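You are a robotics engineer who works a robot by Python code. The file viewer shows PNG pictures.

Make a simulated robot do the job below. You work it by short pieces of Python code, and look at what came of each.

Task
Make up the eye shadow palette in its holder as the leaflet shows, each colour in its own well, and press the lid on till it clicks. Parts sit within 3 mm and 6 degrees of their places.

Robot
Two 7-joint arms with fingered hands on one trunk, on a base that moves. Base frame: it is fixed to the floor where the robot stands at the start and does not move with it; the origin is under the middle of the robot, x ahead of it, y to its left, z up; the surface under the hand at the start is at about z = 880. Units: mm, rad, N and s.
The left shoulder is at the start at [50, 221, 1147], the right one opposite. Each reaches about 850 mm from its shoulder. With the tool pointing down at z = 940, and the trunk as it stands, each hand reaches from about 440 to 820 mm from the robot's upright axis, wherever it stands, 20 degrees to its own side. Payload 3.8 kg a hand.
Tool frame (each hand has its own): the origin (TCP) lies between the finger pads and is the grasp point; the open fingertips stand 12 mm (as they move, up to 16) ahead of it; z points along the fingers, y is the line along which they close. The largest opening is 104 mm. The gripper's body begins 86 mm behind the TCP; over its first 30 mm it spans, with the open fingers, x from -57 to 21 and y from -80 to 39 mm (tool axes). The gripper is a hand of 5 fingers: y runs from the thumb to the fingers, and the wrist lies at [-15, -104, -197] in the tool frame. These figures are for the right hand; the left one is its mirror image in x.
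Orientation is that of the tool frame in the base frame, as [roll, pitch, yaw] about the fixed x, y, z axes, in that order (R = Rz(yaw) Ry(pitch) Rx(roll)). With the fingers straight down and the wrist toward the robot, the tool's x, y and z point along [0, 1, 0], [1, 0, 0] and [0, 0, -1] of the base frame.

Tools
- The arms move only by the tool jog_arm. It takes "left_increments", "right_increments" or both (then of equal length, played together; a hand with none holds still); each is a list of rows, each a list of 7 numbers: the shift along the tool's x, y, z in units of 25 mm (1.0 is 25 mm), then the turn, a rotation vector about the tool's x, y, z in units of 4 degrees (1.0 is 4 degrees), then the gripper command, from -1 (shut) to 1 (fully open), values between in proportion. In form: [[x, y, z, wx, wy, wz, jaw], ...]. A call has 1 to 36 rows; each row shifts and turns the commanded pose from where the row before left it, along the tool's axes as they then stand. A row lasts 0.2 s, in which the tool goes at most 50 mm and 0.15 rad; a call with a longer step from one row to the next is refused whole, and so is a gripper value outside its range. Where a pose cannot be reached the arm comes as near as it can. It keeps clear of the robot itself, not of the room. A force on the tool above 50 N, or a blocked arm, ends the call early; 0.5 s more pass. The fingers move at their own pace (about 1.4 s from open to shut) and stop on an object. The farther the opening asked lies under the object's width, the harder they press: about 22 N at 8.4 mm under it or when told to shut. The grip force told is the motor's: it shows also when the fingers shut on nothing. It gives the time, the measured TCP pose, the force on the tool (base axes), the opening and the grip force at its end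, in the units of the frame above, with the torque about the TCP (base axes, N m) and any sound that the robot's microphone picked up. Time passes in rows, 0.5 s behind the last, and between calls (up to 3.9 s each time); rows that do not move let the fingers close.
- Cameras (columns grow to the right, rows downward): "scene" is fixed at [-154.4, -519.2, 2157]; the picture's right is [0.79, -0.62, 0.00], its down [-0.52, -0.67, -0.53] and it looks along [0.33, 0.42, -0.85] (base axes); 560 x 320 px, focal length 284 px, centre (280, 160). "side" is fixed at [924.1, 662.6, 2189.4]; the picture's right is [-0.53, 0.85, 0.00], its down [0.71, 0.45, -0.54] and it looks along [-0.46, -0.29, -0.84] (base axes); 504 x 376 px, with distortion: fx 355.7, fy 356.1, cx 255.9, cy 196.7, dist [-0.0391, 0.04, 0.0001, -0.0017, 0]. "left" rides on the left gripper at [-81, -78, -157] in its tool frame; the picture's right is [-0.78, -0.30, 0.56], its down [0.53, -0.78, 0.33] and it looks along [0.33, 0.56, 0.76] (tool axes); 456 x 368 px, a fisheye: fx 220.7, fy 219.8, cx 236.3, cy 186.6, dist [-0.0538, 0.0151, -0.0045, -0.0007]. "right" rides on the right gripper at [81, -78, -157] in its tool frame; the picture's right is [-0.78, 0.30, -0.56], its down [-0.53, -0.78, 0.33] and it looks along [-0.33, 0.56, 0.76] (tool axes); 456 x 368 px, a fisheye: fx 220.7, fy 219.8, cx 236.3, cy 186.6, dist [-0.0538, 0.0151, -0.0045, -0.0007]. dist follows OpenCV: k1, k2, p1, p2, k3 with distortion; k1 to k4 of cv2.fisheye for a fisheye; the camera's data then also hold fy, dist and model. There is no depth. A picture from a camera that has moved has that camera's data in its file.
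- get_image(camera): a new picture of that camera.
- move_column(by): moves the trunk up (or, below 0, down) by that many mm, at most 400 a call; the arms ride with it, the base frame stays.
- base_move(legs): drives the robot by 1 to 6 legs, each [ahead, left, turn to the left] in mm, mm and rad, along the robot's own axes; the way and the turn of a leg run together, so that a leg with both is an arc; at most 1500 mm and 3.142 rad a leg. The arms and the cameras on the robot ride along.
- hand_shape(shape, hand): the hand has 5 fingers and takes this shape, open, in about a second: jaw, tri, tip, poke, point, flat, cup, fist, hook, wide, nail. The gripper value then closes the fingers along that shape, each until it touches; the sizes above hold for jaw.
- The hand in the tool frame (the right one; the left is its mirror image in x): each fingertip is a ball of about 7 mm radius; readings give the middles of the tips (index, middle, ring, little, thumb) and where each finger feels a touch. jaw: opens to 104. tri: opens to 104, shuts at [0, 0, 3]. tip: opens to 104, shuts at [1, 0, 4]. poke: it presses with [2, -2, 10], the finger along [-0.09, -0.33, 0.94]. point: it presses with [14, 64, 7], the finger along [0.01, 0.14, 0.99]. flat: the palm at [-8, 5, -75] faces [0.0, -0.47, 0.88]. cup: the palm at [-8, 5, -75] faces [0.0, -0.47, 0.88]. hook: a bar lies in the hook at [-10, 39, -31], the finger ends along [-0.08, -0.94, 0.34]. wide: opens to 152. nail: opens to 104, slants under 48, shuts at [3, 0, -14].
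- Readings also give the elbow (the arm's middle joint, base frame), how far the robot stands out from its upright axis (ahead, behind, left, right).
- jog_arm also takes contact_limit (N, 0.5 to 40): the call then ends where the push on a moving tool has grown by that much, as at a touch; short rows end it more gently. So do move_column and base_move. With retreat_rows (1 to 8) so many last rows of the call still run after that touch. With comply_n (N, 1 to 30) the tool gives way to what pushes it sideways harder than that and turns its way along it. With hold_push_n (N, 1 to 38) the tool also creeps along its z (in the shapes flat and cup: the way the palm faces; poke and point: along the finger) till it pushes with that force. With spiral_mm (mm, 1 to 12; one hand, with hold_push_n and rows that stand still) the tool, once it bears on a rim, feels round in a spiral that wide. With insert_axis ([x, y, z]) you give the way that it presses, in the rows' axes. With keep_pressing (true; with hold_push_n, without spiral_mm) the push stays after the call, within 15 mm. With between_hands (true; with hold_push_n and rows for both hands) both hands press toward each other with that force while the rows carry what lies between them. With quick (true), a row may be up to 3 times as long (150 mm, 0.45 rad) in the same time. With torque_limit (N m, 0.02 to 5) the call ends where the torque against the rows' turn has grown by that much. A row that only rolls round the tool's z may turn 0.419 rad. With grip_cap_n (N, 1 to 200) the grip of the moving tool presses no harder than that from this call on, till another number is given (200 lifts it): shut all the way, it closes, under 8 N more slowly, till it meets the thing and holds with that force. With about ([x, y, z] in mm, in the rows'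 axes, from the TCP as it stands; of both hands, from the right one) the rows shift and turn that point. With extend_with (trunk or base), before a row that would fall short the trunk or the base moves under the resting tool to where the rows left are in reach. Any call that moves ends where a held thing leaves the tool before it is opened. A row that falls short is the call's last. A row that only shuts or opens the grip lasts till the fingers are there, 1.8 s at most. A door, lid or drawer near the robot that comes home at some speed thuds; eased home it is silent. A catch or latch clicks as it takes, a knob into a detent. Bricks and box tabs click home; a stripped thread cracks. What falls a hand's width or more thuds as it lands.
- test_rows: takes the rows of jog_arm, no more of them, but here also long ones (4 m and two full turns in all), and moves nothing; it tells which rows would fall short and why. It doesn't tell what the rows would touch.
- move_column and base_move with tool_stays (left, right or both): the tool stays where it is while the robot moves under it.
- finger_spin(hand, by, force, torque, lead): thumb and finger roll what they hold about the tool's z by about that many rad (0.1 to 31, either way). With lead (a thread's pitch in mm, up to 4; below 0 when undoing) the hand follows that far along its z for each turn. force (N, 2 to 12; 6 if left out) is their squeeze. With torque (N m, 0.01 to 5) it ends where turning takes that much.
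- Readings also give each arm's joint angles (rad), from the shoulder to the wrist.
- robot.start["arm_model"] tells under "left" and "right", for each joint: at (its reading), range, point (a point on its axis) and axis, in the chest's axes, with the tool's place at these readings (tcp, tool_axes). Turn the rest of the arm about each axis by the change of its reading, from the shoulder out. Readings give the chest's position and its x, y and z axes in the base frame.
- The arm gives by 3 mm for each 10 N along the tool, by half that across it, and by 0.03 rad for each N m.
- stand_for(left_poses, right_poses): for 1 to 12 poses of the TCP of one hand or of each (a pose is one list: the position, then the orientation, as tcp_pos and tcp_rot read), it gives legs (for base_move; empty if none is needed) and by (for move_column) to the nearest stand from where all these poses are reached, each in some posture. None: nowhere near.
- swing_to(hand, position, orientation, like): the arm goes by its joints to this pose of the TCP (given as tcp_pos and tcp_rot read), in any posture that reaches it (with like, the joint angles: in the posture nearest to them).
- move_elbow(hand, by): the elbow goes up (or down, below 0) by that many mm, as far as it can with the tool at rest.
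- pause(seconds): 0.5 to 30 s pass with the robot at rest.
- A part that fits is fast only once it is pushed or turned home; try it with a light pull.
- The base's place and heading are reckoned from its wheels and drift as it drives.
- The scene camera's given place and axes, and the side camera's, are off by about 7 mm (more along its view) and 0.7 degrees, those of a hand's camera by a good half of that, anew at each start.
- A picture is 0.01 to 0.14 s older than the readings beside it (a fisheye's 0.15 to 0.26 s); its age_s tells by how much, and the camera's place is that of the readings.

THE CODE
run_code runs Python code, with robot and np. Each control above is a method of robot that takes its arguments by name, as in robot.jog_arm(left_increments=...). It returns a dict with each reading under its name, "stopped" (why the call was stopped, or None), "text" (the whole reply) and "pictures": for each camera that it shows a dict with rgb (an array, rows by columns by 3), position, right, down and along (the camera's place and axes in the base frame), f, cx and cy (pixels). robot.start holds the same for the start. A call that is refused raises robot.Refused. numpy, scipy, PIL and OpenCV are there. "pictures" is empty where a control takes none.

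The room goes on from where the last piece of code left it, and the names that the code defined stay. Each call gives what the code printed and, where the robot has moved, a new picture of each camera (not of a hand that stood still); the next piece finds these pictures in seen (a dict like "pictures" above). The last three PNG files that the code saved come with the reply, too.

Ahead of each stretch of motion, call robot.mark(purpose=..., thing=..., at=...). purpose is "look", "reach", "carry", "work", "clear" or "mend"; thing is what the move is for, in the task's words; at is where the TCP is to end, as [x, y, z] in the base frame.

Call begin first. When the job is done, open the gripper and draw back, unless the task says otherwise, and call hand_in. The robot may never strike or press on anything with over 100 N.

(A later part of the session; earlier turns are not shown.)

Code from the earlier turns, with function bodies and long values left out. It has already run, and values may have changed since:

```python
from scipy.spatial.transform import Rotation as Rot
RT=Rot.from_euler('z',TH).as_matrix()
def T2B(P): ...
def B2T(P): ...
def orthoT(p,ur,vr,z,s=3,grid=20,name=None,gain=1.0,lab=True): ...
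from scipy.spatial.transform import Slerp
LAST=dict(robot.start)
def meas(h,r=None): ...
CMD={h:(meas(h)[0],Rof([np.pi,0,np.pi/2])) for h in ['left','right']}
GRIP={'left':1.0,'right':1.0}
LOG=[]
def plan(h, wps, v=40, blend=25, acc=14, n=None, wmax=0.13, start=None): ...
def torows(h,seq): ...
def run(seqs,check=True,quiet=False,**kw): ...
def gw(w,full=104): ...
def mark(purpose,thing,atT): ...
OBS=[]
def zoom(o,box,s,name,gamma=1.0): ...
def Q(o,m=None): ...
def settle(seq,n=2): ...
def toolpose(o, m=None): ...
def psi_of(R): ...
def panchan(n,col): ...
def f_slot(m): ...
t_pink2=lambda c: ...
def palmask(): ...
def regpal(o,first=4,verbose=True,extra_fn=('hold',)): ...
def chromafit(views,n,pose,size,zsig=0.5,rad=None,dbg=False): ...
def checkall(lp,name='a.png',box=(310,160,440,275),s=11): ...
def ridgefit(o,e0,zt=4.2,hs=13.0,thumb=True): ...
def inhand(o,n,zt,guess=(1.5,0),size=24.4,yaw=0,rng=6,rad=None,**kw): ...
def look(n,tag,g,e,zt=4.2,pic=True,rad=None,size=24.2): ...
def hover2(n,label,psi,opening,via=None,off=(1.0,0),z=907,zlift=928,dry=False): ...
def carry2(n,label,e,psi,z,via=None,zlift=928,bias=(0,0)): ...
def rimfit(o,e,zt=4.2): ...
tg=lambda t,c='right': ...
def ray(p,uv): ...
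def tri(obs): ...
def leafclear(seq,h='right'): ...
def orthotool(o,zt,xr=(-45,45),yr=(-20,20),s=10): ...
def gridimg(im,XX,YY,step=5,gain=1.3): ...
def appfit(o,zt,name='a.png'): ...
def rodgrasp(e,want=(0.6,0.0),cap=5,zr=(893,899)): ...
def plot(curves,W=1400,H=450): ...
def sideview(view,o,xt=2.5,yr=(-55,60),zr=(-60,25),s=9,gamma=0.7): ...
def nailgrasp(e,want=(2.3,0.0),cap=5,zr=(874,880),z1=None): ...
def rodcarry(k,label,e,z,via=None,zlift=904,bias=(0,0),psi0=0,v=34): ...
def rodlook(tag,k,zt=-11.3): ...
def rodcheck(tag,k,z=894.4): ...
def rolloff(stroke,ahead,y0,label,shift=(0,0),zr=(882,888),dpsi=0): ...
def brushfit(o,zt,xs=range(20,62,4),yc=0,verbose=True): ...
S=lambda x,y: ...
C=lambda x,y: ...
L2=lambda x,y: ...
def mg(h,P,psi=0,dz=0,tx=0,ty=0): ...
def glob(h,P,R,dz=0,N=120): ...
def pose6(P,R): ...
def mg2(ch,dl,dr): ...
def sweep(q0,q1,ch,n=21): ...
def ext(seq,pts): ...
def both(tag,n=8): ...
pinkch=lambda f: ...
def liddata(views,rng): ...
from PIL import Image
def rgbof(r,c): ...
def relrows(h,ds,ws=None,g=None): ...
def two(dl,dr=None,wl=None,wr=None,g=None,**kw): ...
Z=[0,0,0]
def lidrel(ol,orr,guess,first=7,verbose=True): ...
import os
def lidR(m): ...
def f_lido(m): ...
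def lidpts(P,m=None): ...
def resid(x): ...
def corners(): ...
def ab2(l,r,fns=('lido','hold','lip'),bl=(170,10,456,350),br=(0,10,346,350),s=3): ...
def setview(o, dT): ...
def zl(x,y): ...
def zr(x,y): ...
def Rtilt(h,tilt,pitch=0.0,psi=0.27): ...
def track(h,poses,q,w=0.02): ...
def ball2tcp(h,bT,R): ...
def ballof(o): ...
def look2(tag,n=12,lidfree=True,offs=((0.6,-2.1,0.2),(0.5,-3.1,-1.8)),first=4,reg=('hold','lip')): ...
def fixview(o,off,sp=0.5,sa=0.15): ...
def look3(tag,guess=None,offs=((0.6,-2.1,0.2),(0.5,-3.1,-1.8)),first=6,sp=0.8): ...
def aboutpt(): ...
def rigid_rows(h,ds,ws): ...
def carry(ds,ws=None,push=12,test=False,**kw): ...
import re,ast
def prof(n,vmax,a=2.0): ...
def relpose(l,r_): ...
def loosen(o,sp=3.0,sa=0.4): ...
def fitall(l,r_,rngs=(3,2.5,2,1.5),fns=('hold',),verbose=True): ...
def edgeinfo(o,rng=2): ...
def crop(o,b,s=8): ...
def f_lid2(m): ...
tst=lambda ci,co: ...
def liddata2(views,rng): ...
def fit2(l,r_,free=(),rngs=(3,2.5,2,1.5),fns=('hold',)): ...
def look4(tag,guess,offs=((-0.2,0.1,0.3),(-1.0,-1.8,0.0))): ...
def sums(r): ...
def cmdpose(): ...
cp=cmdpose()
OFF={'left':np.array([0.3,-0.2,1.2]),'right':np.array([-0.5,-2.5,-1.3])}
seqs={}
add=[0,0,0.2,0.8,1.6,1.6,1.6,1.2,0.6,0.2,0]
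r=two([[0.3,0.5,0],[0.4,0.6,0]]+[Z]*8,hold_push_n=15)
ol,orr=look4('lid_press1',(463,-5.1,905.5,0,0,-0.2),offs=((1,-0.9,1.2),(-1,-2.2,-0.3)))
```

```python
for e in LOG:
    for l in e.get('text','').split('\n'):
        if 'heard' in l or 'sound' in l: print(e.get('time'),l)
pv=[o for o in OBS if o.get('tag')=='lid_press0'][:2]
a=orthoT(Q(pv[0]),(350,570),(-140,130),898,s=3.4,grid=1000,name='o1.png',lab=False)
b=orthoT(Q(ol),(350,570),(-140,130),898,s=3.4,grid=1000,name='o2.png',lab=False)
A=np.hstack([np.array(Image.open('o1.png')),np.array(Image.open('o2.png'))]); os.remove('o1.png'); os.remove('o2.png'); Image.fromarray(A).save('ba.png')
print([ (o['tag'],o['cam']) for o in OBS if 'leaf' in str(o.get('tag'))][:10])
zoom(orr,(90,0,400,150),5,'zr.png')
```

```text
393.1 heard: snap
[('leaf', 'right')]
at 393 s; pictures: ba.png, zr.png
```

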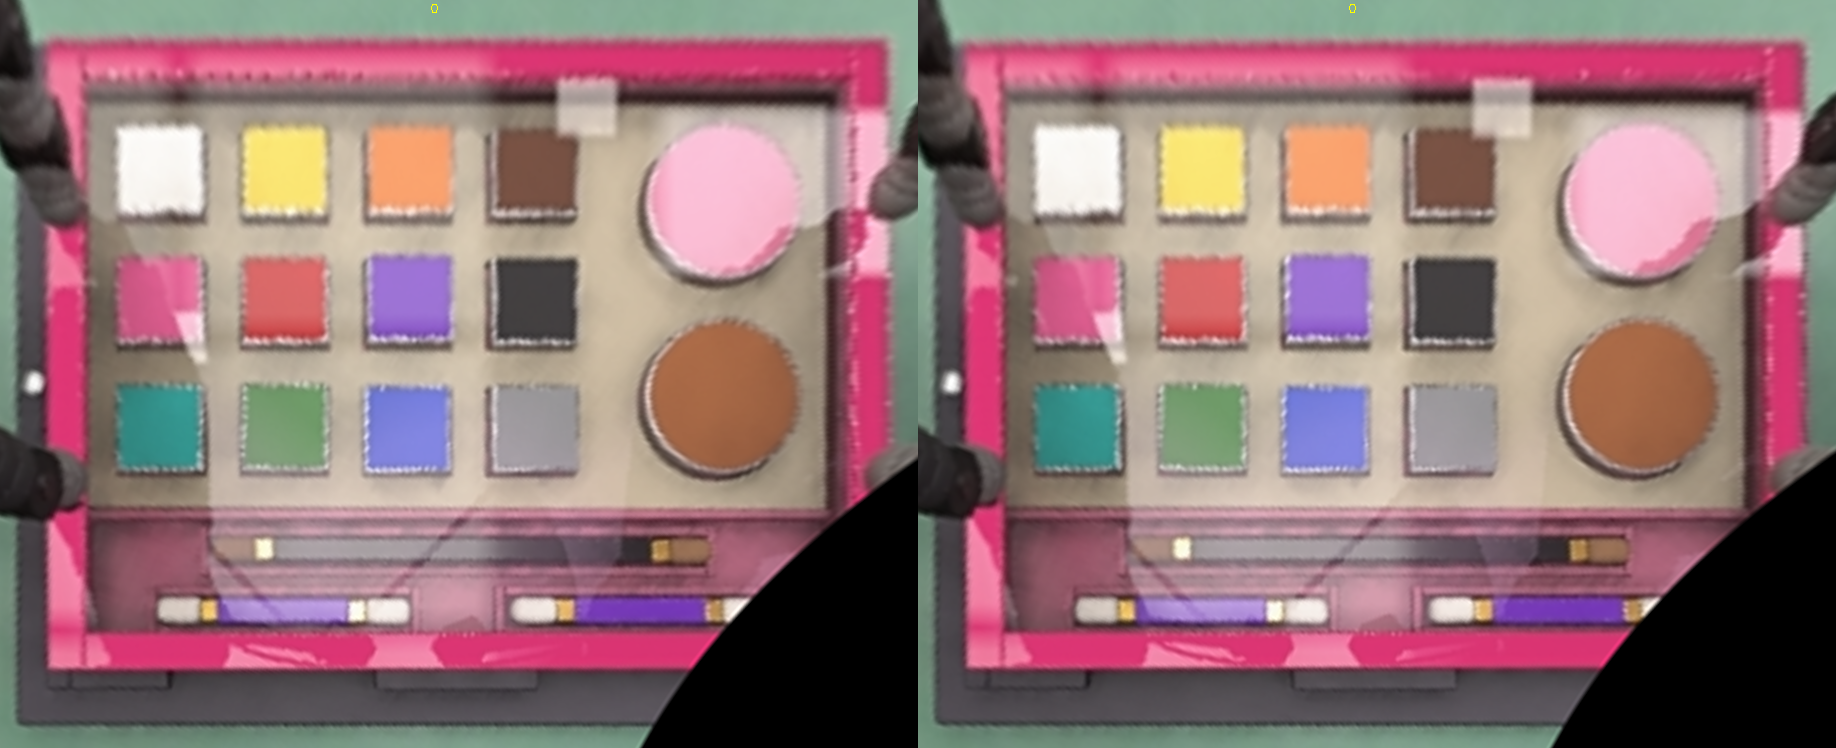

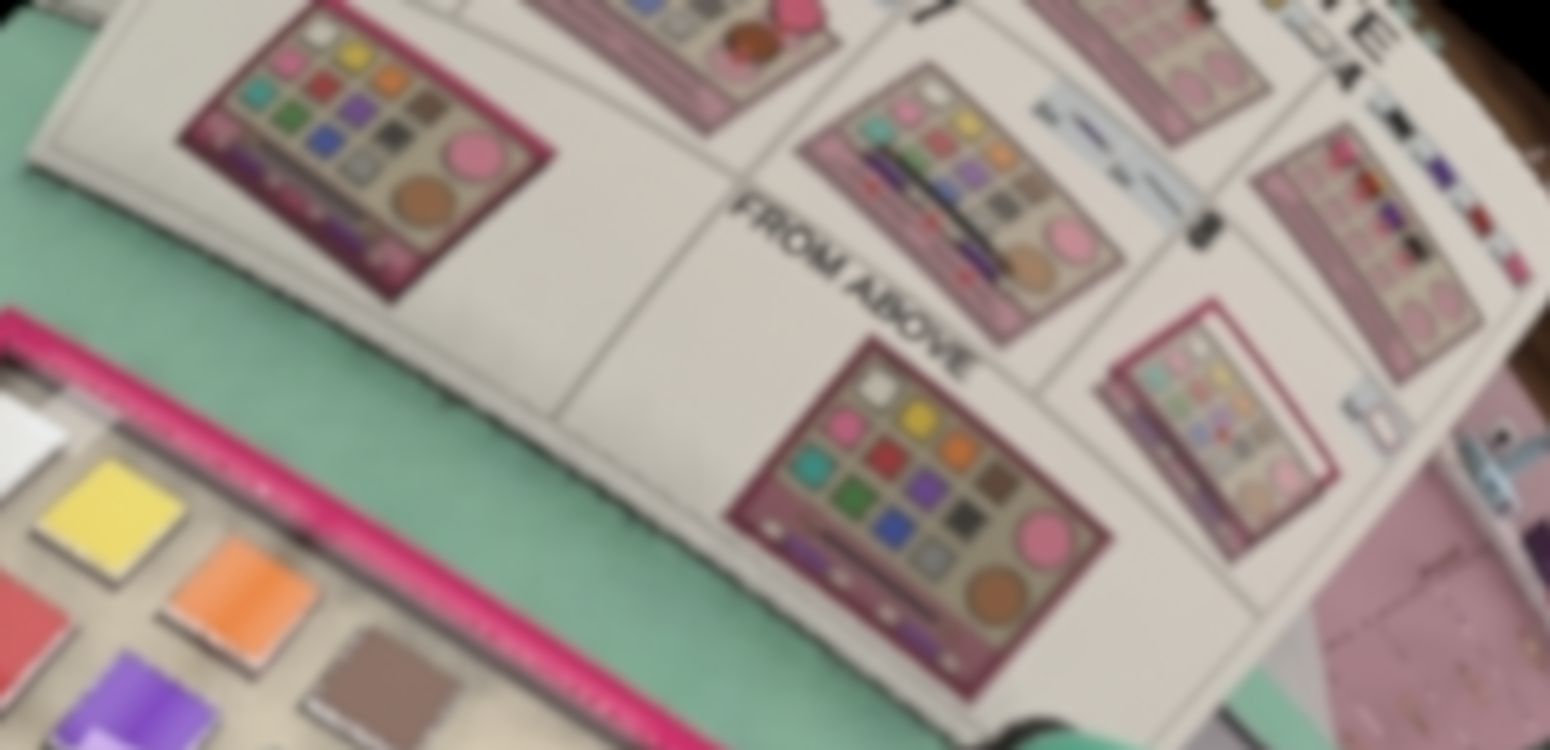

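```python
cp=cmdpose(); OFF={'left':np.array([0.6,-0.7,1.0]),'right':np.array([-0.8,-2.2,-0.8])}
seqs={}
for h,s in (('left',1),('right',-1)):
    c=B2T(cp[h])+OFF[h]; print(h,'commanded',c,'reading',B2T(meas(h)[0])); CMD[h]=(T2B(c),CMD[h][1]); R0=CMD[h][1]; R1=Rtilt(h,14,0,0.27 if h=='left' else 0.7)
    V=lambda d:-5.3+s*d
    pts=[(c[0],c[1],917.5),(c[0],c[1],922.5),(463,V(115),925.5),(463,V(123),925),(463,V(130),921),(463,V(131.5),914.5),(463,V(131),908.5),(463,V(130),904.5),(463,V(128.7),903.2)]
    aa=[0,0,0.15,0.45,0.75,0.95,1,1,1]; sl_=Slerp([0,1],Rot.from_matrix([R0,R1]))
    seqs[h]=[(T2B(np.array(p,float)),sl_(a).as_matrix(),gw(60)) for p,a in zip(pts,aa)]
mark('reach','lid',(463,-134,903.2))
r=run({h:settle(s,3) for h,s in seqs.items()})
ol,orr=look4('lid_pull0',(463,-5.1,905.2,0,0,-0.2),offs=(OFF['left'],OFF['right']))
for o in (ol,orr):
    p,R=toolpose(o)
    for t in (o['tips'][0],o['tips'][4]): print(o['cam'],'ball',B2T(p+R@t))
ab2(ol,orr,('lid2','hold'),bl=(170,28,456,368),br=(0,28,346,368))
```

```text
left commanded [463.43 107.29 911.03] reading [463.29 107.95 918.9 ]
right commanded [ 463.53 -115.6   909.96] reading [ 465.02 -115.39  918.1 ]
t 394.2 stopped stopped in row 4 (left hand): the held thing left the tool; the commanded pose is now the measured one
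left T [462.4 108.3 921.6] psi 0.5 ztilt [-0.1 -1.9] err [0. 0. 0.] [0. 0. 0.] F [-0.2  0.1 -0.5] M [-0.    0.03 -0.01] w 59.9 gf 0.0
   tips [[-0.8, 37.3, 4.0], [9.3, -4.1, -47.4], [24.6, -7.2, -54.8], [36.5, -7.4, -62.3], [-0.4, -38.6, 2.9]] q [1.037, 0.365, -1.539, 1.73, -2.733, 1.295, -1.752]
right T [ 463.8 -113.3  922.9] psi -0.2 ztilt [-0.  3.] err [0. 0. 0.] [0. 0. 0.] F [-0.6  1.3  0. ] M [-0.01  0.03  0.  ] w 60.2 gf 0.1
   tips [[0.5, 37.0, 4.2], [-9.5, -5.3, -46.8], [-25.5, -7.6, -55.8], [-37.2, -7.8, -62.6], [1.5, -38.3, 2.7]] q [-0.031, 0.995, -0.349, 2.121, 0.428, -1.091, 0.895]
    left joints allow a turn about the tool's z of: [0.873, -2.094] | right joints allow a turn about the tool's z of: [1.222, -3.665] | stopped in row 4 (left hand): the held thing left the tool; the commanded pose is now the measured one
lu=462.67(0.11) lv=-5.66(0.25) lz=904.48(0.22) lyaw=0.09(0.06) lrx=-0.11(0.17) lry=-0.15(0.14) v283_0=-3.73(0.59) v283_1=0.62(0.65) v283_2=-2.36(0.35) v283_3=0.34(0.13) v283_4=0.75(0.14) v283_5=-0.50(0.10) v284_0=4.58(0.54) v284_1=4.68(0.66) v284_2=-1.41(0.31) v284_3=0.16(0.13) v284_4=-0.08(0.13) v284_5=0.61(0.10)
left lid_pull0 lid2 91 mad 0.17; right lid_pull0 lid2 97 mad 0.13; left lid_pull0 hold 42 mad 0.11; right lid_pull0 hold 44 mad 0.18; 
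left lid2 [('F', 30, 0.04), ('L', 24, 0.02), ('R', 14, -0.28), ('N', 23, -0.01)]
right lid2 [('F', 30, -0.01), ('L', 21, 0.07), ('R', 22, 0.04), ('N', 24, 0.02)]
left hold [('F', 1, 0.64), ('N', 21, 0.02), ('L', 20, -0.04)]
right hold [('F', 1, 0.05), ('N', 22, -0.05), ('R', 21, -0.01)]
left [462.98 108.98 924.72] minus reading [0.62 0.66 3.12] psi 0.39 [ 0.05 -2.79]
right [ 462.07 -119.5   924.22] minus reading [-1.7  -6.17  1.32] psi -0.50 [0.26 3.27]
left TCP in lid [  0.55 114.6   20.46]
right TCP in lid [  -0.73 -113.87   19.52]
FL [[550.7, 112.5, 904.5], [550.8, 112.5, 892.3]]
FR [[551.1, -123.5, 904.9], [551.1, -123.5, 892.7]]
NR [[374.6, -123.8, 904.5], [374.6, -123.8, 892.2]]
NL [[374.2, 112.2, 904.0], [374.3, 112.2, 891.8]]
left ball [500.29 108.23 920.79]
left ball [424.39 108.17 921.82]
right ball [ 499.09 -119.08  920.2 ]
right ball [ 423.8  -117.51  921.45]
at 394 s; pictures: scene, right, side, ab.png
```

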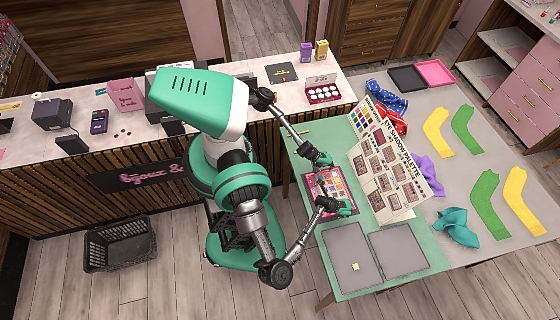

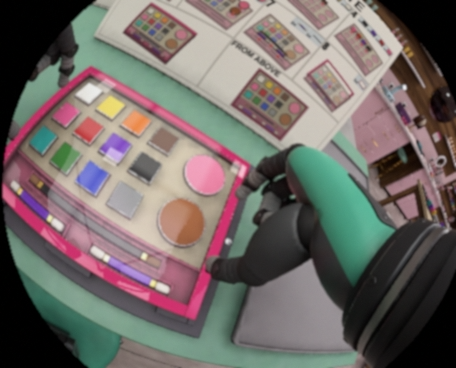

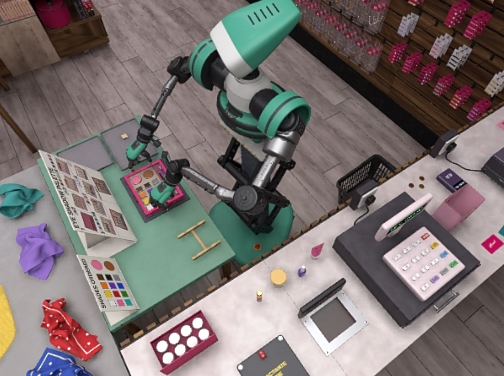

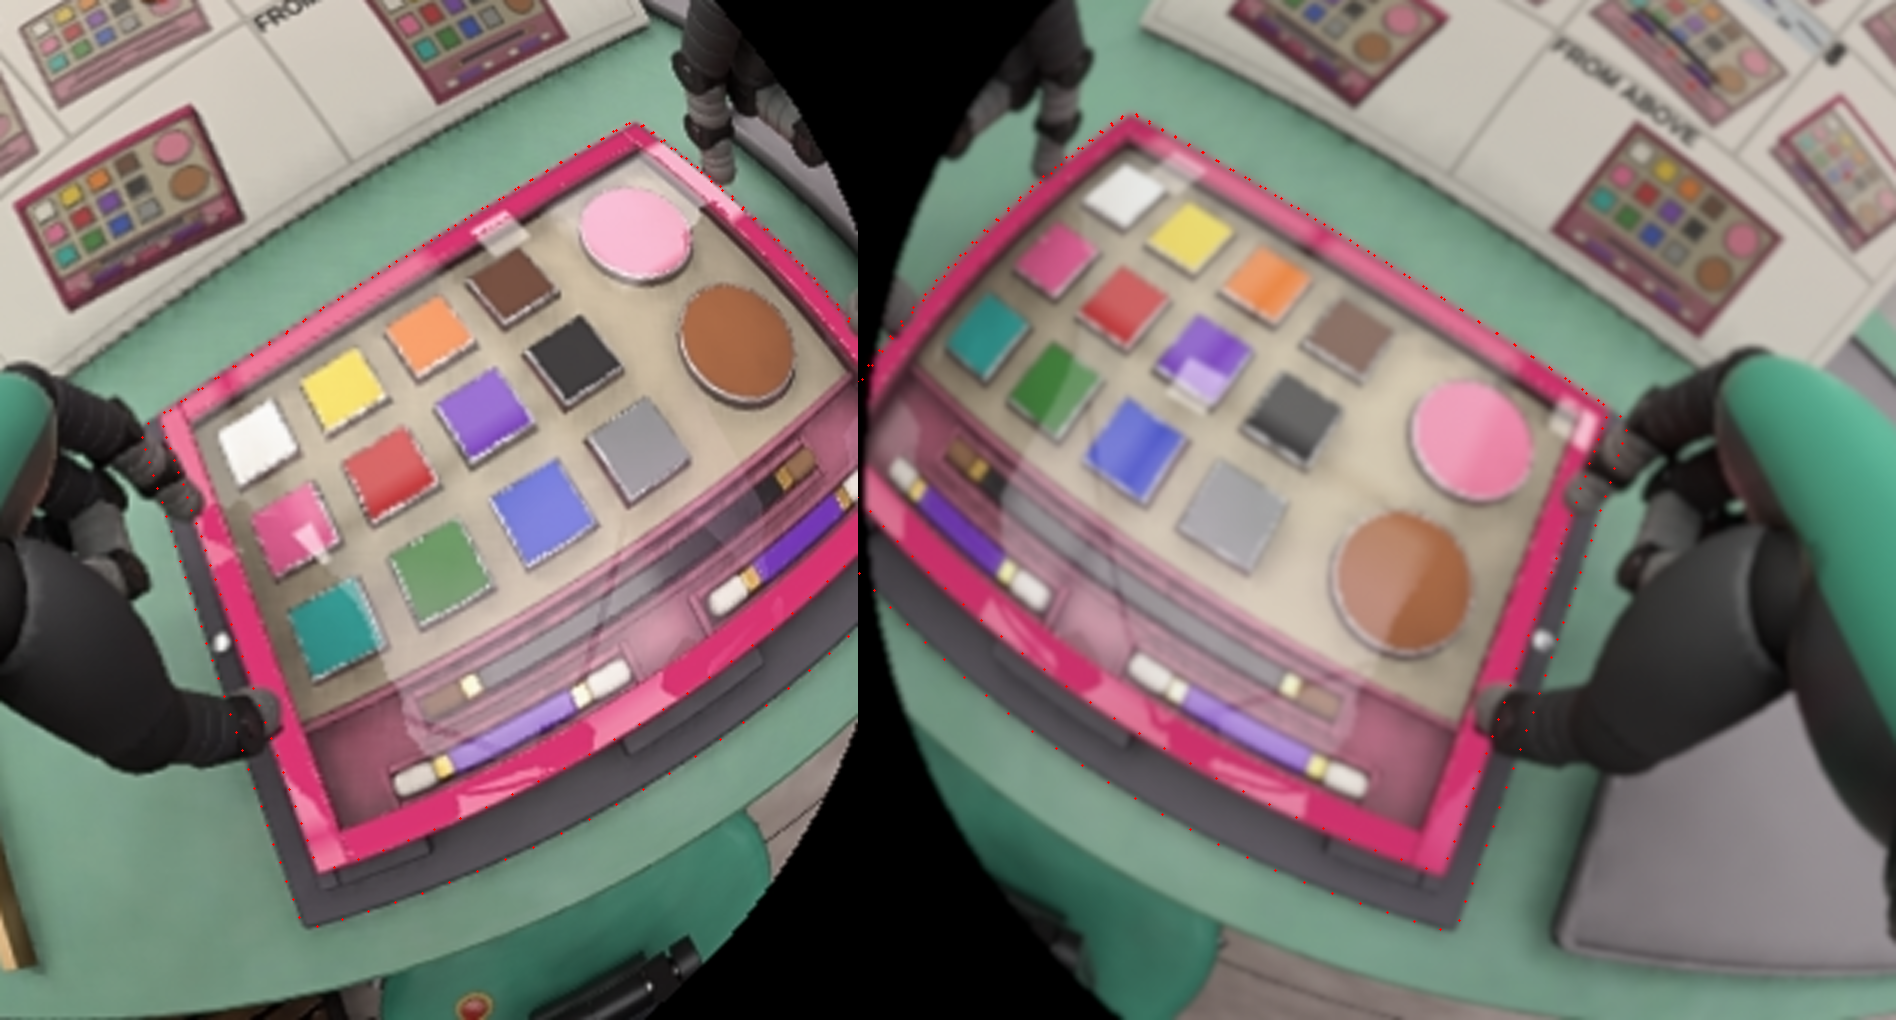

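```python
seqs={}
for h,s in (('left',1),('right',-1)):
    c=B2T(meas(h)[0])+OFF[h]; CMD[h]=(T2B(c),meas(h)[1]); R0=CMD[h][1]; R1=Rtilt(h,14,0,0.27 if h=='left' else 0.7)
    V=lambda d:-5.4+s*d
    pts=[(463,V(116),925),(463,V(123.5),924.5),(463,V(130),921),(463,V(131.5),914.5),(463,V(131.2),908.5),(463,V(130.3),904.3),(463,V(129),902.8)]
    aa=[0.15,0.45,0.75,0.95,1,1,1]; sl_=Slerp([0,1],Rot.from_matrix([R0,R1]))
    seqs[h]=[(T2B(np.array(p,float)),sl_(a).as_matrix(),gw(60)) for p,a in zip(pts,aa)]
mark('reach','lid',(463,-134.4,902.8))
r=run({h:settle(s,3) for h,s in seqs.items()})
ol,orr=look4('lid_pull0',(463,-5.1,905.0,0,0,-0.2),offs=(OFF['left'],OFF['right']))
for o in (ol,orr):
    p,R=toolpose(o)
    for t in (o['tips'][0],o['tips'][4]): print(o['cam'],'ball',B2T(p+R@t))
ab2(ol,orr,('lid2','hold'),bl=(170,28,456,368),br=(0,28,346,368))
```

```text
t 396.4 stopped None
left T [462.5 123.1 900.6] psi 0.5 ztilt [  0.1 -13.8] err [-0.5 -0.5 -2.2] [ 0.02 -0.03  0.21] F [0.2 0.5 0.8] M [-0.01 -0.01  0.  ] w 59.9 gf 0.0
   tips [[-0.8, 37.3, 4.0], [9.3, -4.1, -47.4], [24.6, -7.2, -54.8], [36.5, -7.4, -62.3], [-0.4, -38.6, 2.9]] q [0.951, 0.517, -1.503, 1.768, -2.747, 1.025, -1.702]
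right T [ 464.5 -132.9  903. ] psi 0.8 ztilt [ 0.4 13.6] err [1.5 1.5 0.2] [-0.3  -0.42  0.17] F [-0.6 -0.4  1.2] M [ 0.04 -0.02  0.  ] w 60.7 gf 0.1
   tips [[0.5, 37.0, 4.2], [-9.5, -5.3, -46.8], [-25.5, -7.6, -55.8], [-37.2, -7.8, -62.6], [0.2, -38.2, 2.9]] q [-0.197, 1.079, -0.227, 2.023, 0.641, -0.766, 0.841]
    left_mean force: [-0.14, 0.42, 0.15] | right_mean force: [0.09, -0.27, -0.04] | left joints allow a turn about the tool's z of: [0.698, -2.793] | right joints allow a turn about the tool's z of: [1.571, -0.349]
lu=462.75(0.13) lv=-5.60(0.15) lz=905.18(0.32) lyaw=0.12(0.05) lrx=0.03(0.14) lry=-0.23(0.18) v285_0=-0.45(0.48) v285_1=-0.30(0.67) v285_2=-2.09(0.29) v285_3=-0.16(0.15) v285_4=-0.04(0.12) v285_5=0.13(0.09) v286_0=0.48(0.44) v286_1=1.38(0.70) v286_2=1.45(0.24) v286_3=-0.05(0.15) v286_4=0.12(0.11) v286_5=0.29(0.09)
left lid_pull0 lid2 100 mad 0.14; right lid_pull0 lid2 105 mad 0.12; left lid_pull0 hold 33 mad 0.06; right lid_pull0 hold 42 mad 0.10; 
left lid2 [('F', 30, 0.01), ('L', 30, 0.01), ('R', 18, -0.09), ('N', 22, -0.04)]
right lid2 [('F', 30, 0.02), ('L', 22, 0.0), ('R', 30, -0.0), ('N', 23, 0.01)]
left hold [('F', 1, 0.2), ('N', 21, 0.02), ('L', 11, -0.02)]
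right hold [('F', 2, 0.09), ('N', 22, -0.02), ('R', 18, -0.03)]
left [463.17 123.36 901.92] minus reading [0.7  0.24 1.32] psi 0.31 [ -0.17 -13.71]
right [ 463.24 -135.47  902.2 ] minus reading [-1.24 -2.55 -0.8 ] psi 0.45 [ 0.32 13.63]
left TCP in lid [  0.69 128.96  -3.34]
right TCP in lid [   0.2  -129.87   -2.91]
FL [[550.7, 112.6, 905.6], [550.8, 112.6, 893.4]]
FR [[551.3, -123.4, 905.5], [551.3, -123.4, 893.2]]
NR [[374.8, -123.8, 904.8], [374.8, -123.8, 892.5]]
NL [[374.2, 112.2, 904.9], [374.3, 112.2, 892.7]]
left ball [500.47 121.83 898.06]
left ball [424.57 122.08 899.37]
right ball [ 500.25 -133.69  898.52]
right ball [ 425.05 -134.88  899.14]
at 396 s; pictures: scene, right, left, side, ab.png
```

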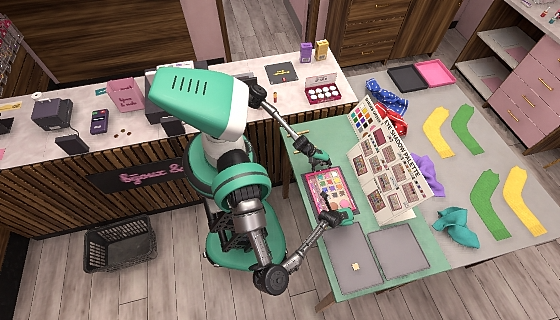

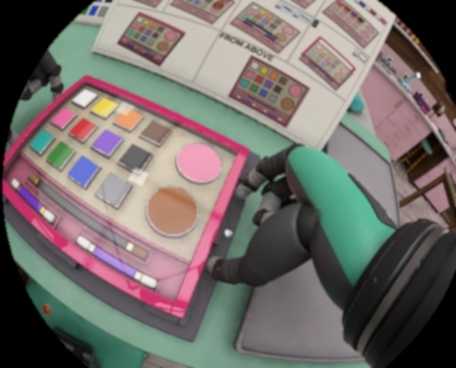

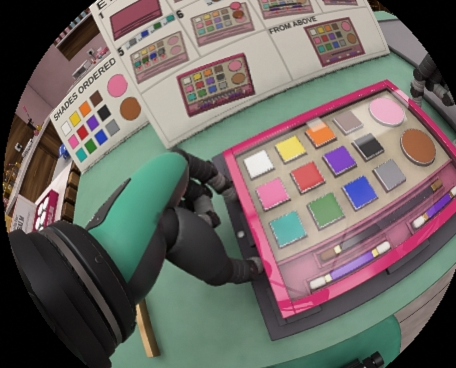

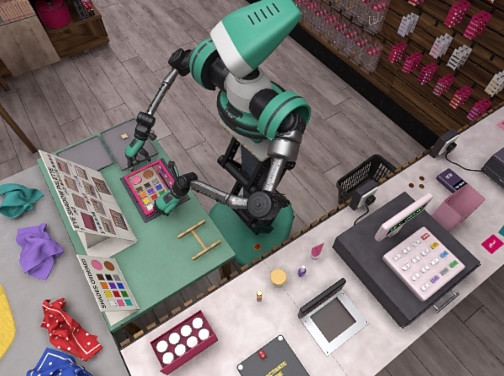

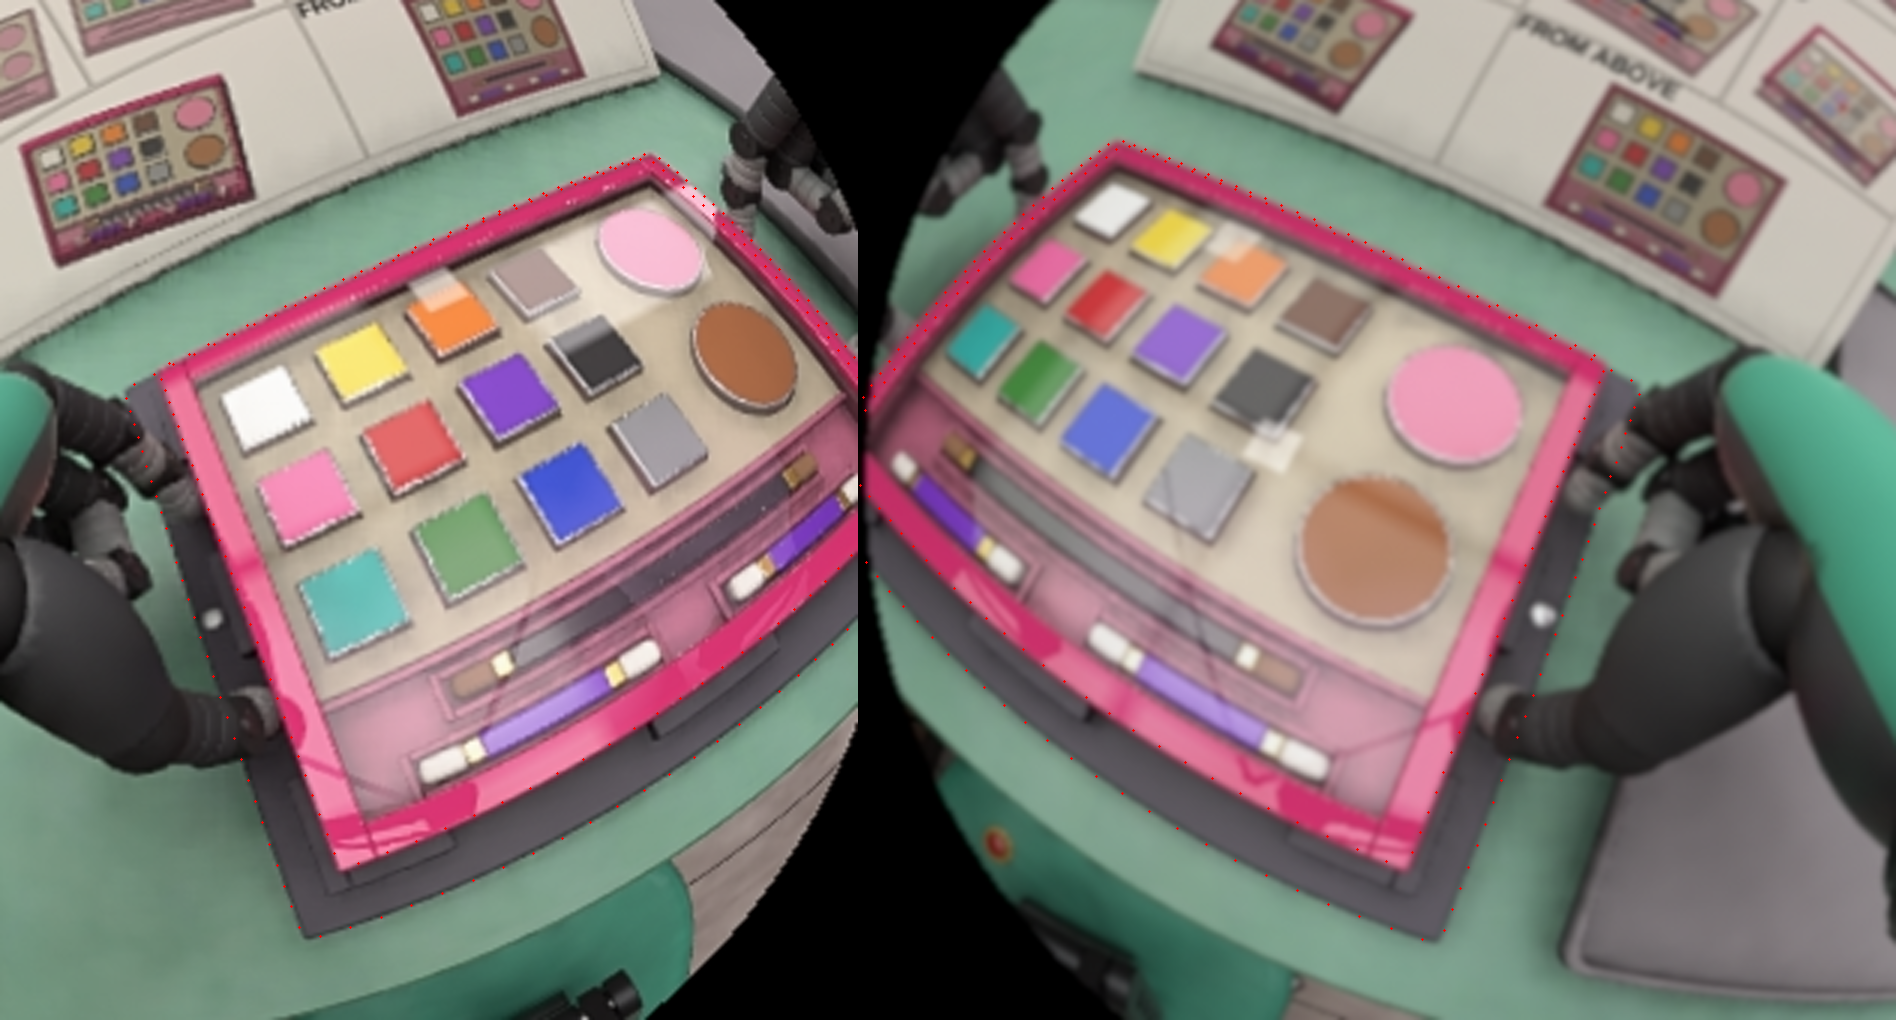

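```python
mark('work','lid',(463,-130,905))
r=two([[0,-0.8,0]],[[0,2.0,0]])
r=carry([Z]*7,push=10); sums(r)
r=carry([[0,0,0.8],[0,0,0.9],[0,0,0.9],[0,0,0.6],Z,Z,Z,Z],push=10); sums(r)
ol,orr=look4('lid_pull1',(463,-5.1,905.5,0,0,-0.2),offs=(OFF['left'],OFF['right']))
ab2(ol,orr,('lid2','hold'),bl=(170,28,456,368),br=(0,28,346,368))
```

```text
t 397.1 stopped None
left T [462.4 123.2 900.3] psi 0.4 ztilt [  0.2 -13.8] err [0. 0. 0.] [ 0.02 -0.15  0.18] F [1.  0.1 0.1] M [ 0.02 -0.    0.03] w 59.9 gf 0.0
   tips [[-0.8, 37.3, 4.0], [9.3, -4.1, -47.4], [24.6, -7.2, -54.8], [36.5, -7.4, -62.3], [-0.4, -38.6, 2.9]] q [0.951, 0.515, -1.503, 1.766, -2.749, 1.025, -1.7]
right T [ 464.3 -132.2  903.6] psi 0.8 ztilt [ 0.4 13.6] err [0. 0. 0.] [-0.3  -0.42  0.17] F [ 0.3 -0.3 -0.8] M [ 0.04 -0.02  0.04] w 60.7 gf 0.0
   tips [[0.5, 37.0, 4.2], [-9.5, -5.3, -46.8], [-25.5, -7.6, -55.8], [-37.2, -7.8, -62.6], [0.2, -38.2, 2.9]] q [-0.197, 1.075, -0.227, 2.025, 0.634, -0.768, 0.845]
    left joints allow a turn about the tool's z of: [0.698, -2.793] | right joints allow a turn about the tool's z of: [1.571, -0.349]
t 399.0 stopped None
left T [461.7 117.5 900.9] psi 0.8 ztilt [  0.3 -13.6] err [0. 0. 0.] [ 0.31 -0.15  0.52] F [0.8 9.  1.1] M [ 0.04 -0.01  0.07] w 60.0 gf 0.9
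   tips [[1.9, 36.1, 3.7], [9.1, -4.0, -48.8], [24.9, -7.0, -56.5], [35.5, -7.4, -63.2], [3.4, -37.9, 3.4]] q [0.953, 0.496, -1.504, 1.756, -2.754, 1.042, -1.693]
right T [ 464.7 -127.1  903.2] psi 0.6 ztilt [ 0.2 13.3] err [0. 0. 0.] [-0.59 -0.2  -0.06] F [ -1.1 -10.9   0.7] M [-0.04  0.06 -0.03] w 61.2 gf 0.1
   tips [[0.5, 37.0, 4.2], [-9.5, -5.3, -46.8], [-25.5, -7.6, -55.8], [-37.2, -7.8, -62.6], [-1.0, -39.2, 3.2]] q [-0.175, 1.052, -0.244, 2.028, 0.609, -0.798, 0.85]
    left_mean force: [2.69, 7.02, 1.51] | left_touch: [[-3.2, 36.3, 5.0], -, -, -, [-2.7, -38.0, 3.7]] | right_mean force: [-3.67, -7.12, 0.66] | right_touch: [[4.1, 37.0, 4.5], -, -, -, [3.5, -39.0, 3.8]] | left joints allow a turn about the tool's z of: [0.873, -2.618] | right joints allow a turn about the tool's z of: [2.269, -0.349]
mean F left [-0.38  7.51  1.51] right [-0.47 -8.    0.66] sum [-0.86 -0.49  2.17]
t 401.1 stopped None
left T [463.7 119.3 902.1] psi 0.8 ztilt [  0.2 -13.6] err [0. 0. 0.] [ 0.31 -0.03  0.55] F [ 0.2  8.1 -2. ] M [0.01 0.04 0.11] w 58.8 gf 0.6
   tips [[2.2, 37.2, 2.9], [9.7, -3.2, -48.3], [24.5, -6.8, -56.2], [35.5, -7.4, -63.2], [3.9, -38.3, 3.2]] q [0.955, 0.499, -1.504, 1.761, -2.752, 1.044, -1.693]
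right T [ 463.8 -125.5  904.1] psi 0.7 ztilt [ 0.  13.2] err [0. 0. 0.] [-0.71 -0.04 -0.02] F [  0.7 -12.3  -4.1] M [-0.04 -0.04 -0.01] w 60.6 gf 0.0
   tips [[0.5, 37.0, 4.2], [-9.5, -5.3, -46.8], [-25.5, -7.6, -55.8], [-37.2, -7.8, -62.6], [-0.3, -38.2, 3.1]] q [-0.18, 1.059, -0.239, 2.035, 0.613, -0.799, 0.852]
    left_mean force: [3.64, 8.09, -3.07] | left_touch: [[-2.3, 36.7, 3.6], -, -, -, [-1.7, -37.9, 4.3]] | right_mean force: [-4.87, -10.42, -2.86] | right_touch: [[4.5, 37.6, 4.6], -, -, -, [5.8, -38.1, 4.0]] | left joints allow a turn about the tool's z of: [0.873, -2.618] | right joints allow a turn about the tool's z of: [2.269, -0.349]
mean F left [ 0.05  8.87 -3.07] right [ -0.23 -11.5   -2.86] sum [-0.18 -2.63 -5.93]
lu=463.11(0.13) lv=-4.71(0.16) lz=905.76(0.29) lyaw=0.02(0.05) lrx=-0.12(0.14) lry=-0.21(0.17) v287_0=0.20(0.49) v287_1=-2.09(0.66) v287_2=-2.03(0.29) v287_3=-0.04(0.14) v287_4=-0.00(0.12) v287_5=0.20(0.09) v288_0=0.57(0.44) v288_1=1.79(0.67) v288_2=-0.07(0.24) v288_3=-0.08(0.14) v288_4=0.12(0.11) v288_5=0.37(0.09)
left lid_pull1 lid2 101 mad 0.12; right lid_pull1 lid2 106 mad 0.10; left lid_pull1 hold 36 mad 0.10; right lid_pull1 hold 44 mad 0.14; 
left lid2 [('F', 30, 0.04), ('L', 30, 0.01), ('R', 18, -0.1), ('N', 23, -0.04)]
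right lid2 [('F', 30, 0.01), ('L', 22, -0.01), ('R', 30, 0.06), ('N', 24, -0.01)]
left hold [('F', 1, 0.24), ('N', 22, 0.01), ('L', 13, -0.05)]
right hold [('F', 2, 0.15), ('N', 22, -0.04), ('R', 20, -0.04)]
left [464.06 118.32 902.66] minus reading [ 0.33 -0.99  0.56] psi 0.65 [ -0.05 -13.39]
right [ 463.45 -130.    903.11] minus reading [-0.35 -4.54 -0.99] psi 0.22 [ 0.32 13.23]
left TCP in lid [  0.97 123.04  -2.84]
right TCP in lid [   0.29 -125.28   -2.92]
FL [[551.3, 113.3, 905.8], [551.4, 113.3, 893.6]]
FR [[551.4, -122.7, 906.3], [551.4, -122.7, 894.1]]
NR [[374.9, -122.7, 905.7], [374.9, -122.8, 893.5]]
NL [[374.8, 113.3, 905.2], [374.9, 113.2, 892.9]]
at 401 s; pictures: scene, right, left, side, ab.png
```

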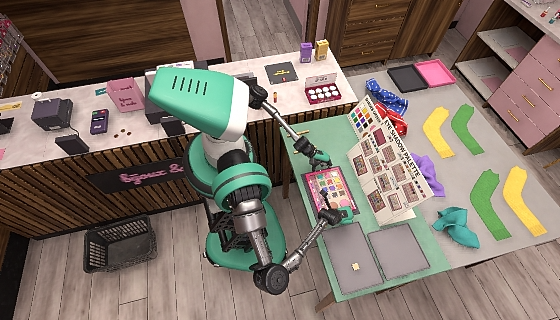

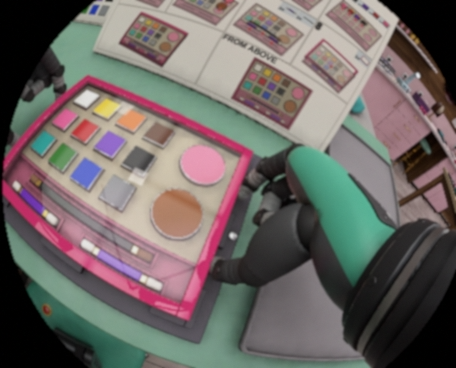

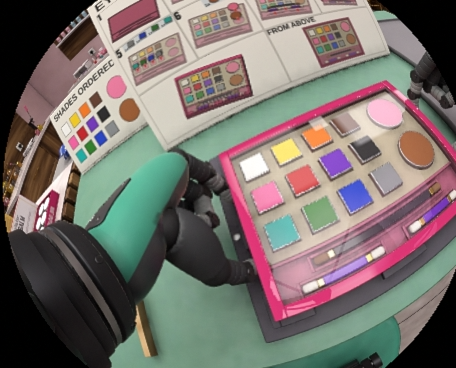

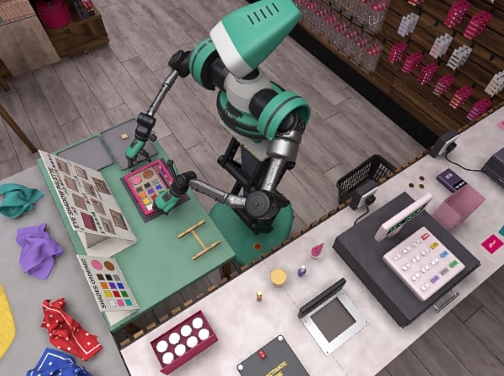

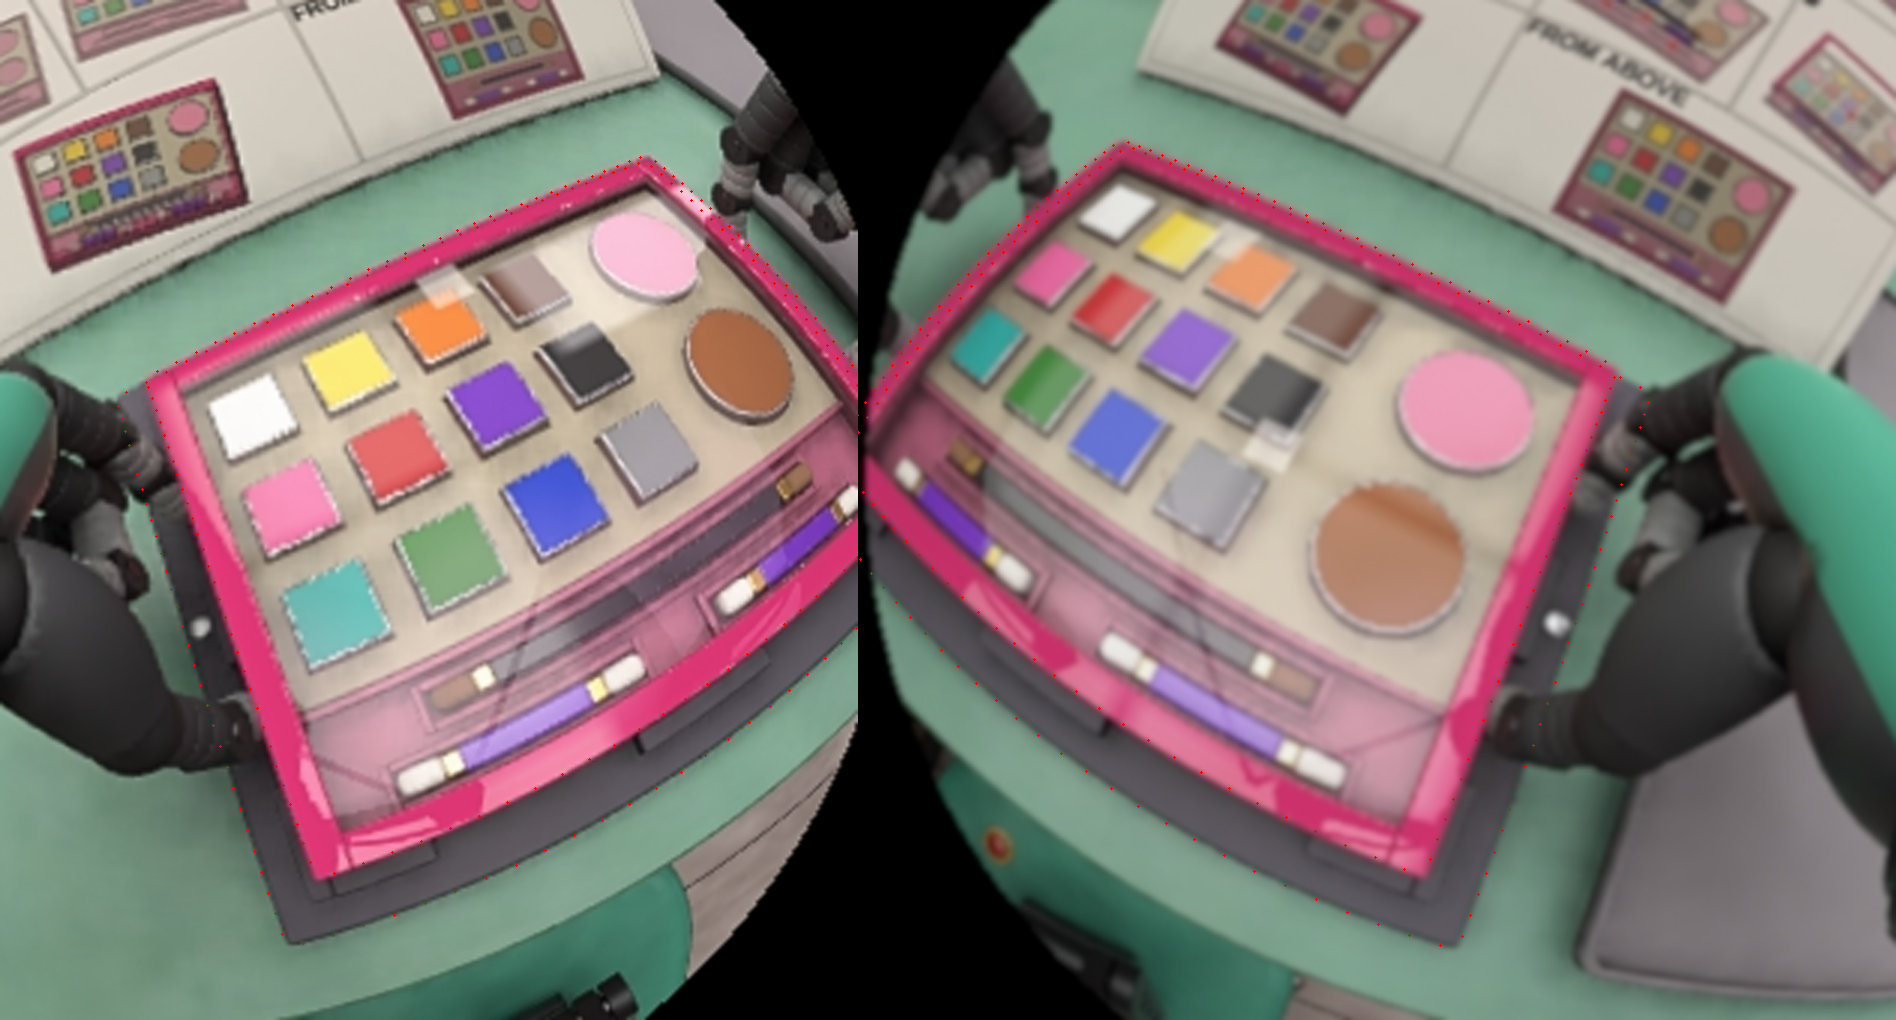

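```python
mark('work','lid',(463,-130,902))
r=carry([[0,-0.3,-1.0],[0,-0.3,-1.1],[0,0,-0.8],Z,Z],push=10); sums(r)
cp=cmdpose(); seqs={}
for h,s in (('left',1),('right',-1)):
    c=B2T(cp[h])+OFF[h]; print(h,'commanded',c,'reading',B2T(meas(h)[0])); CMD[h]=(T2B(c),CMD[h][1]); R0=CMD[h][1]
    vo=-5.3+s*134; first=[c+[0,s*2.2,0],c+[0,s*4.4,0.1],c+[0,s*6.6,0.3],np.array([c[0],(c[1]+s*6.6+vo)/2+s*1,c[2]+1]),np.array([c[0],vo,c[2]+4])]
    sq=[(T2B(p),R0,gw(60) if i<2 else gw(72)) for i,p in enumerate(first)]
    g0=GRIP[h]; GRIP[h]=gw(72)
    sq+=plan(h,[((c[0]-2,vo+s*6,935),R0,gw(76)),((420,vo+s*55,1030),Rtilt(h,8,0,0.27),1.0)],n=9,v=25,acc=7,blend=20,start=(sq[-1][0],R0))
    GRIP[h]=g0; seqs[h]=sq
mark('clear','lid',(420,-194,1030))
r=run({h:settle(s,3) for h,s in seqs.items()})
```

```text
t 402.3 stopped None
left T [464.4 117.8 900.6] psi 0.7 ztilt [  0.3 -13.7] err [0. 0. 0.] [ 0.14 -0.21  0.42] F [-0.  10.2  0.7] M [0.04 0.04 0.1 ] w 58.9 gf 0.5
   tips [[2.2, 37.2, 2.9], [9.7, -3.2, -48.3], [24.5, -6.8, -56.2], [35.5, -7.4, -63.2], [3.9, -38.3, 3.2]] q [0.953, 0.497, -1.504, 1.754, -2.756, 1.037, -1.691]
right T [ 464.4 -127.4  902.5] psi 0.7 ztilt [ 0.2 13.2] err [0. 0. 0.] [-0.65 -0.21  0.05] F [  0.1 -11.6  -0.7] M [0.01 0.   0.06] w 59.7 gf 0.0
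   tips [[0.5, 37.0, 4.2], [-9.5, -5.3, -46.8], [-25.5, -7.6, -55.8], [-37.2, -7.8, -62.6], [-0.3, -38.2, 3.1]] q [-0.176, 1.056, -0.243, 2.028, 0.614, -0.794, 0.845]
    left_mean force: [3.41, 8.85, 1.04] | left_touch: [[-2.8, 37.1, 5.0], -, -, -, [-1.1, -38.3, 3.1]] | right_mean force: [-3.63, -9.06, -1.51] | right_touch: [[4.8, 36.7, 4.1], -, -, -, [4.4, -37.4, 5.4]] | left joints allow a turn about the tool's z of: [0.873, -2.618] | right joints allow a turn about the tool's z of: [2.269, -0.349]
mean F left [-0.47  9.47  1.04] right [ 0.35 -9.75 -1.51] sum [-0.12 -0.28 -0.47]
left commanded [463.17 113.38 902.1 ] reading [464.38 117.84 900.6 ]
right commanded [ 462.81 -125.22  903.05] reading [ 464.42 -127.36  902.5 ]
t 405.7 stopped None
left T [ 419.3  183.4 1027.7] psi 0.2 ztilt [ 0.2 -8. ] err [-0.7 -0.3 -2.3] [-0.02 -0.18 -0.06] F [-1.3 -1.7 -0.2] M [ 0.01  0.01 -0.02] w 92.6 gf 0.1
   tips [[0.2, 57.9, 2.1], [9.5, -3.8, -47.9], [24.8, -6.5, -54.4], [36.8, -7.5, -61.8], [0.0, -59.4, 0.5]] q [1.14, 0.763, -1.405, 2.187, -2.513, 1.328, -1.775]
right T [ 419.3 -191.9 1029.7] psi 0.2 ztilt [0.2 7.7] err [-0.7  2.4 -0.3] [-0.32 -0.22 -0.05] F [0.1 0.2 1. ] M [ 0.   -0.01  0.  ] w 93.1 gf 0.1
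   tips [[-0.1, 54.0, 4.4], [-9.5, -5.3, -46.8], [-25.5, -7.6, -55.8], [-37.2, -7.8, -62.6], [-0.2, -59.1, 0.7]] q [-0.777, 1.098, 0.641, 2.347, 0.92, -1.045, 0.675]
    left_mean force: [0.01, 0.2, 0.0] | right_mean force: [-0.25, 0.0, 0.11] | left joints allow a turn about the tool's z of: [0.873, -5.236] | right joints allow a turn about the tool's z of: [2.618, -3.491]
at 406 s; pictures: scene, right, left, side
```

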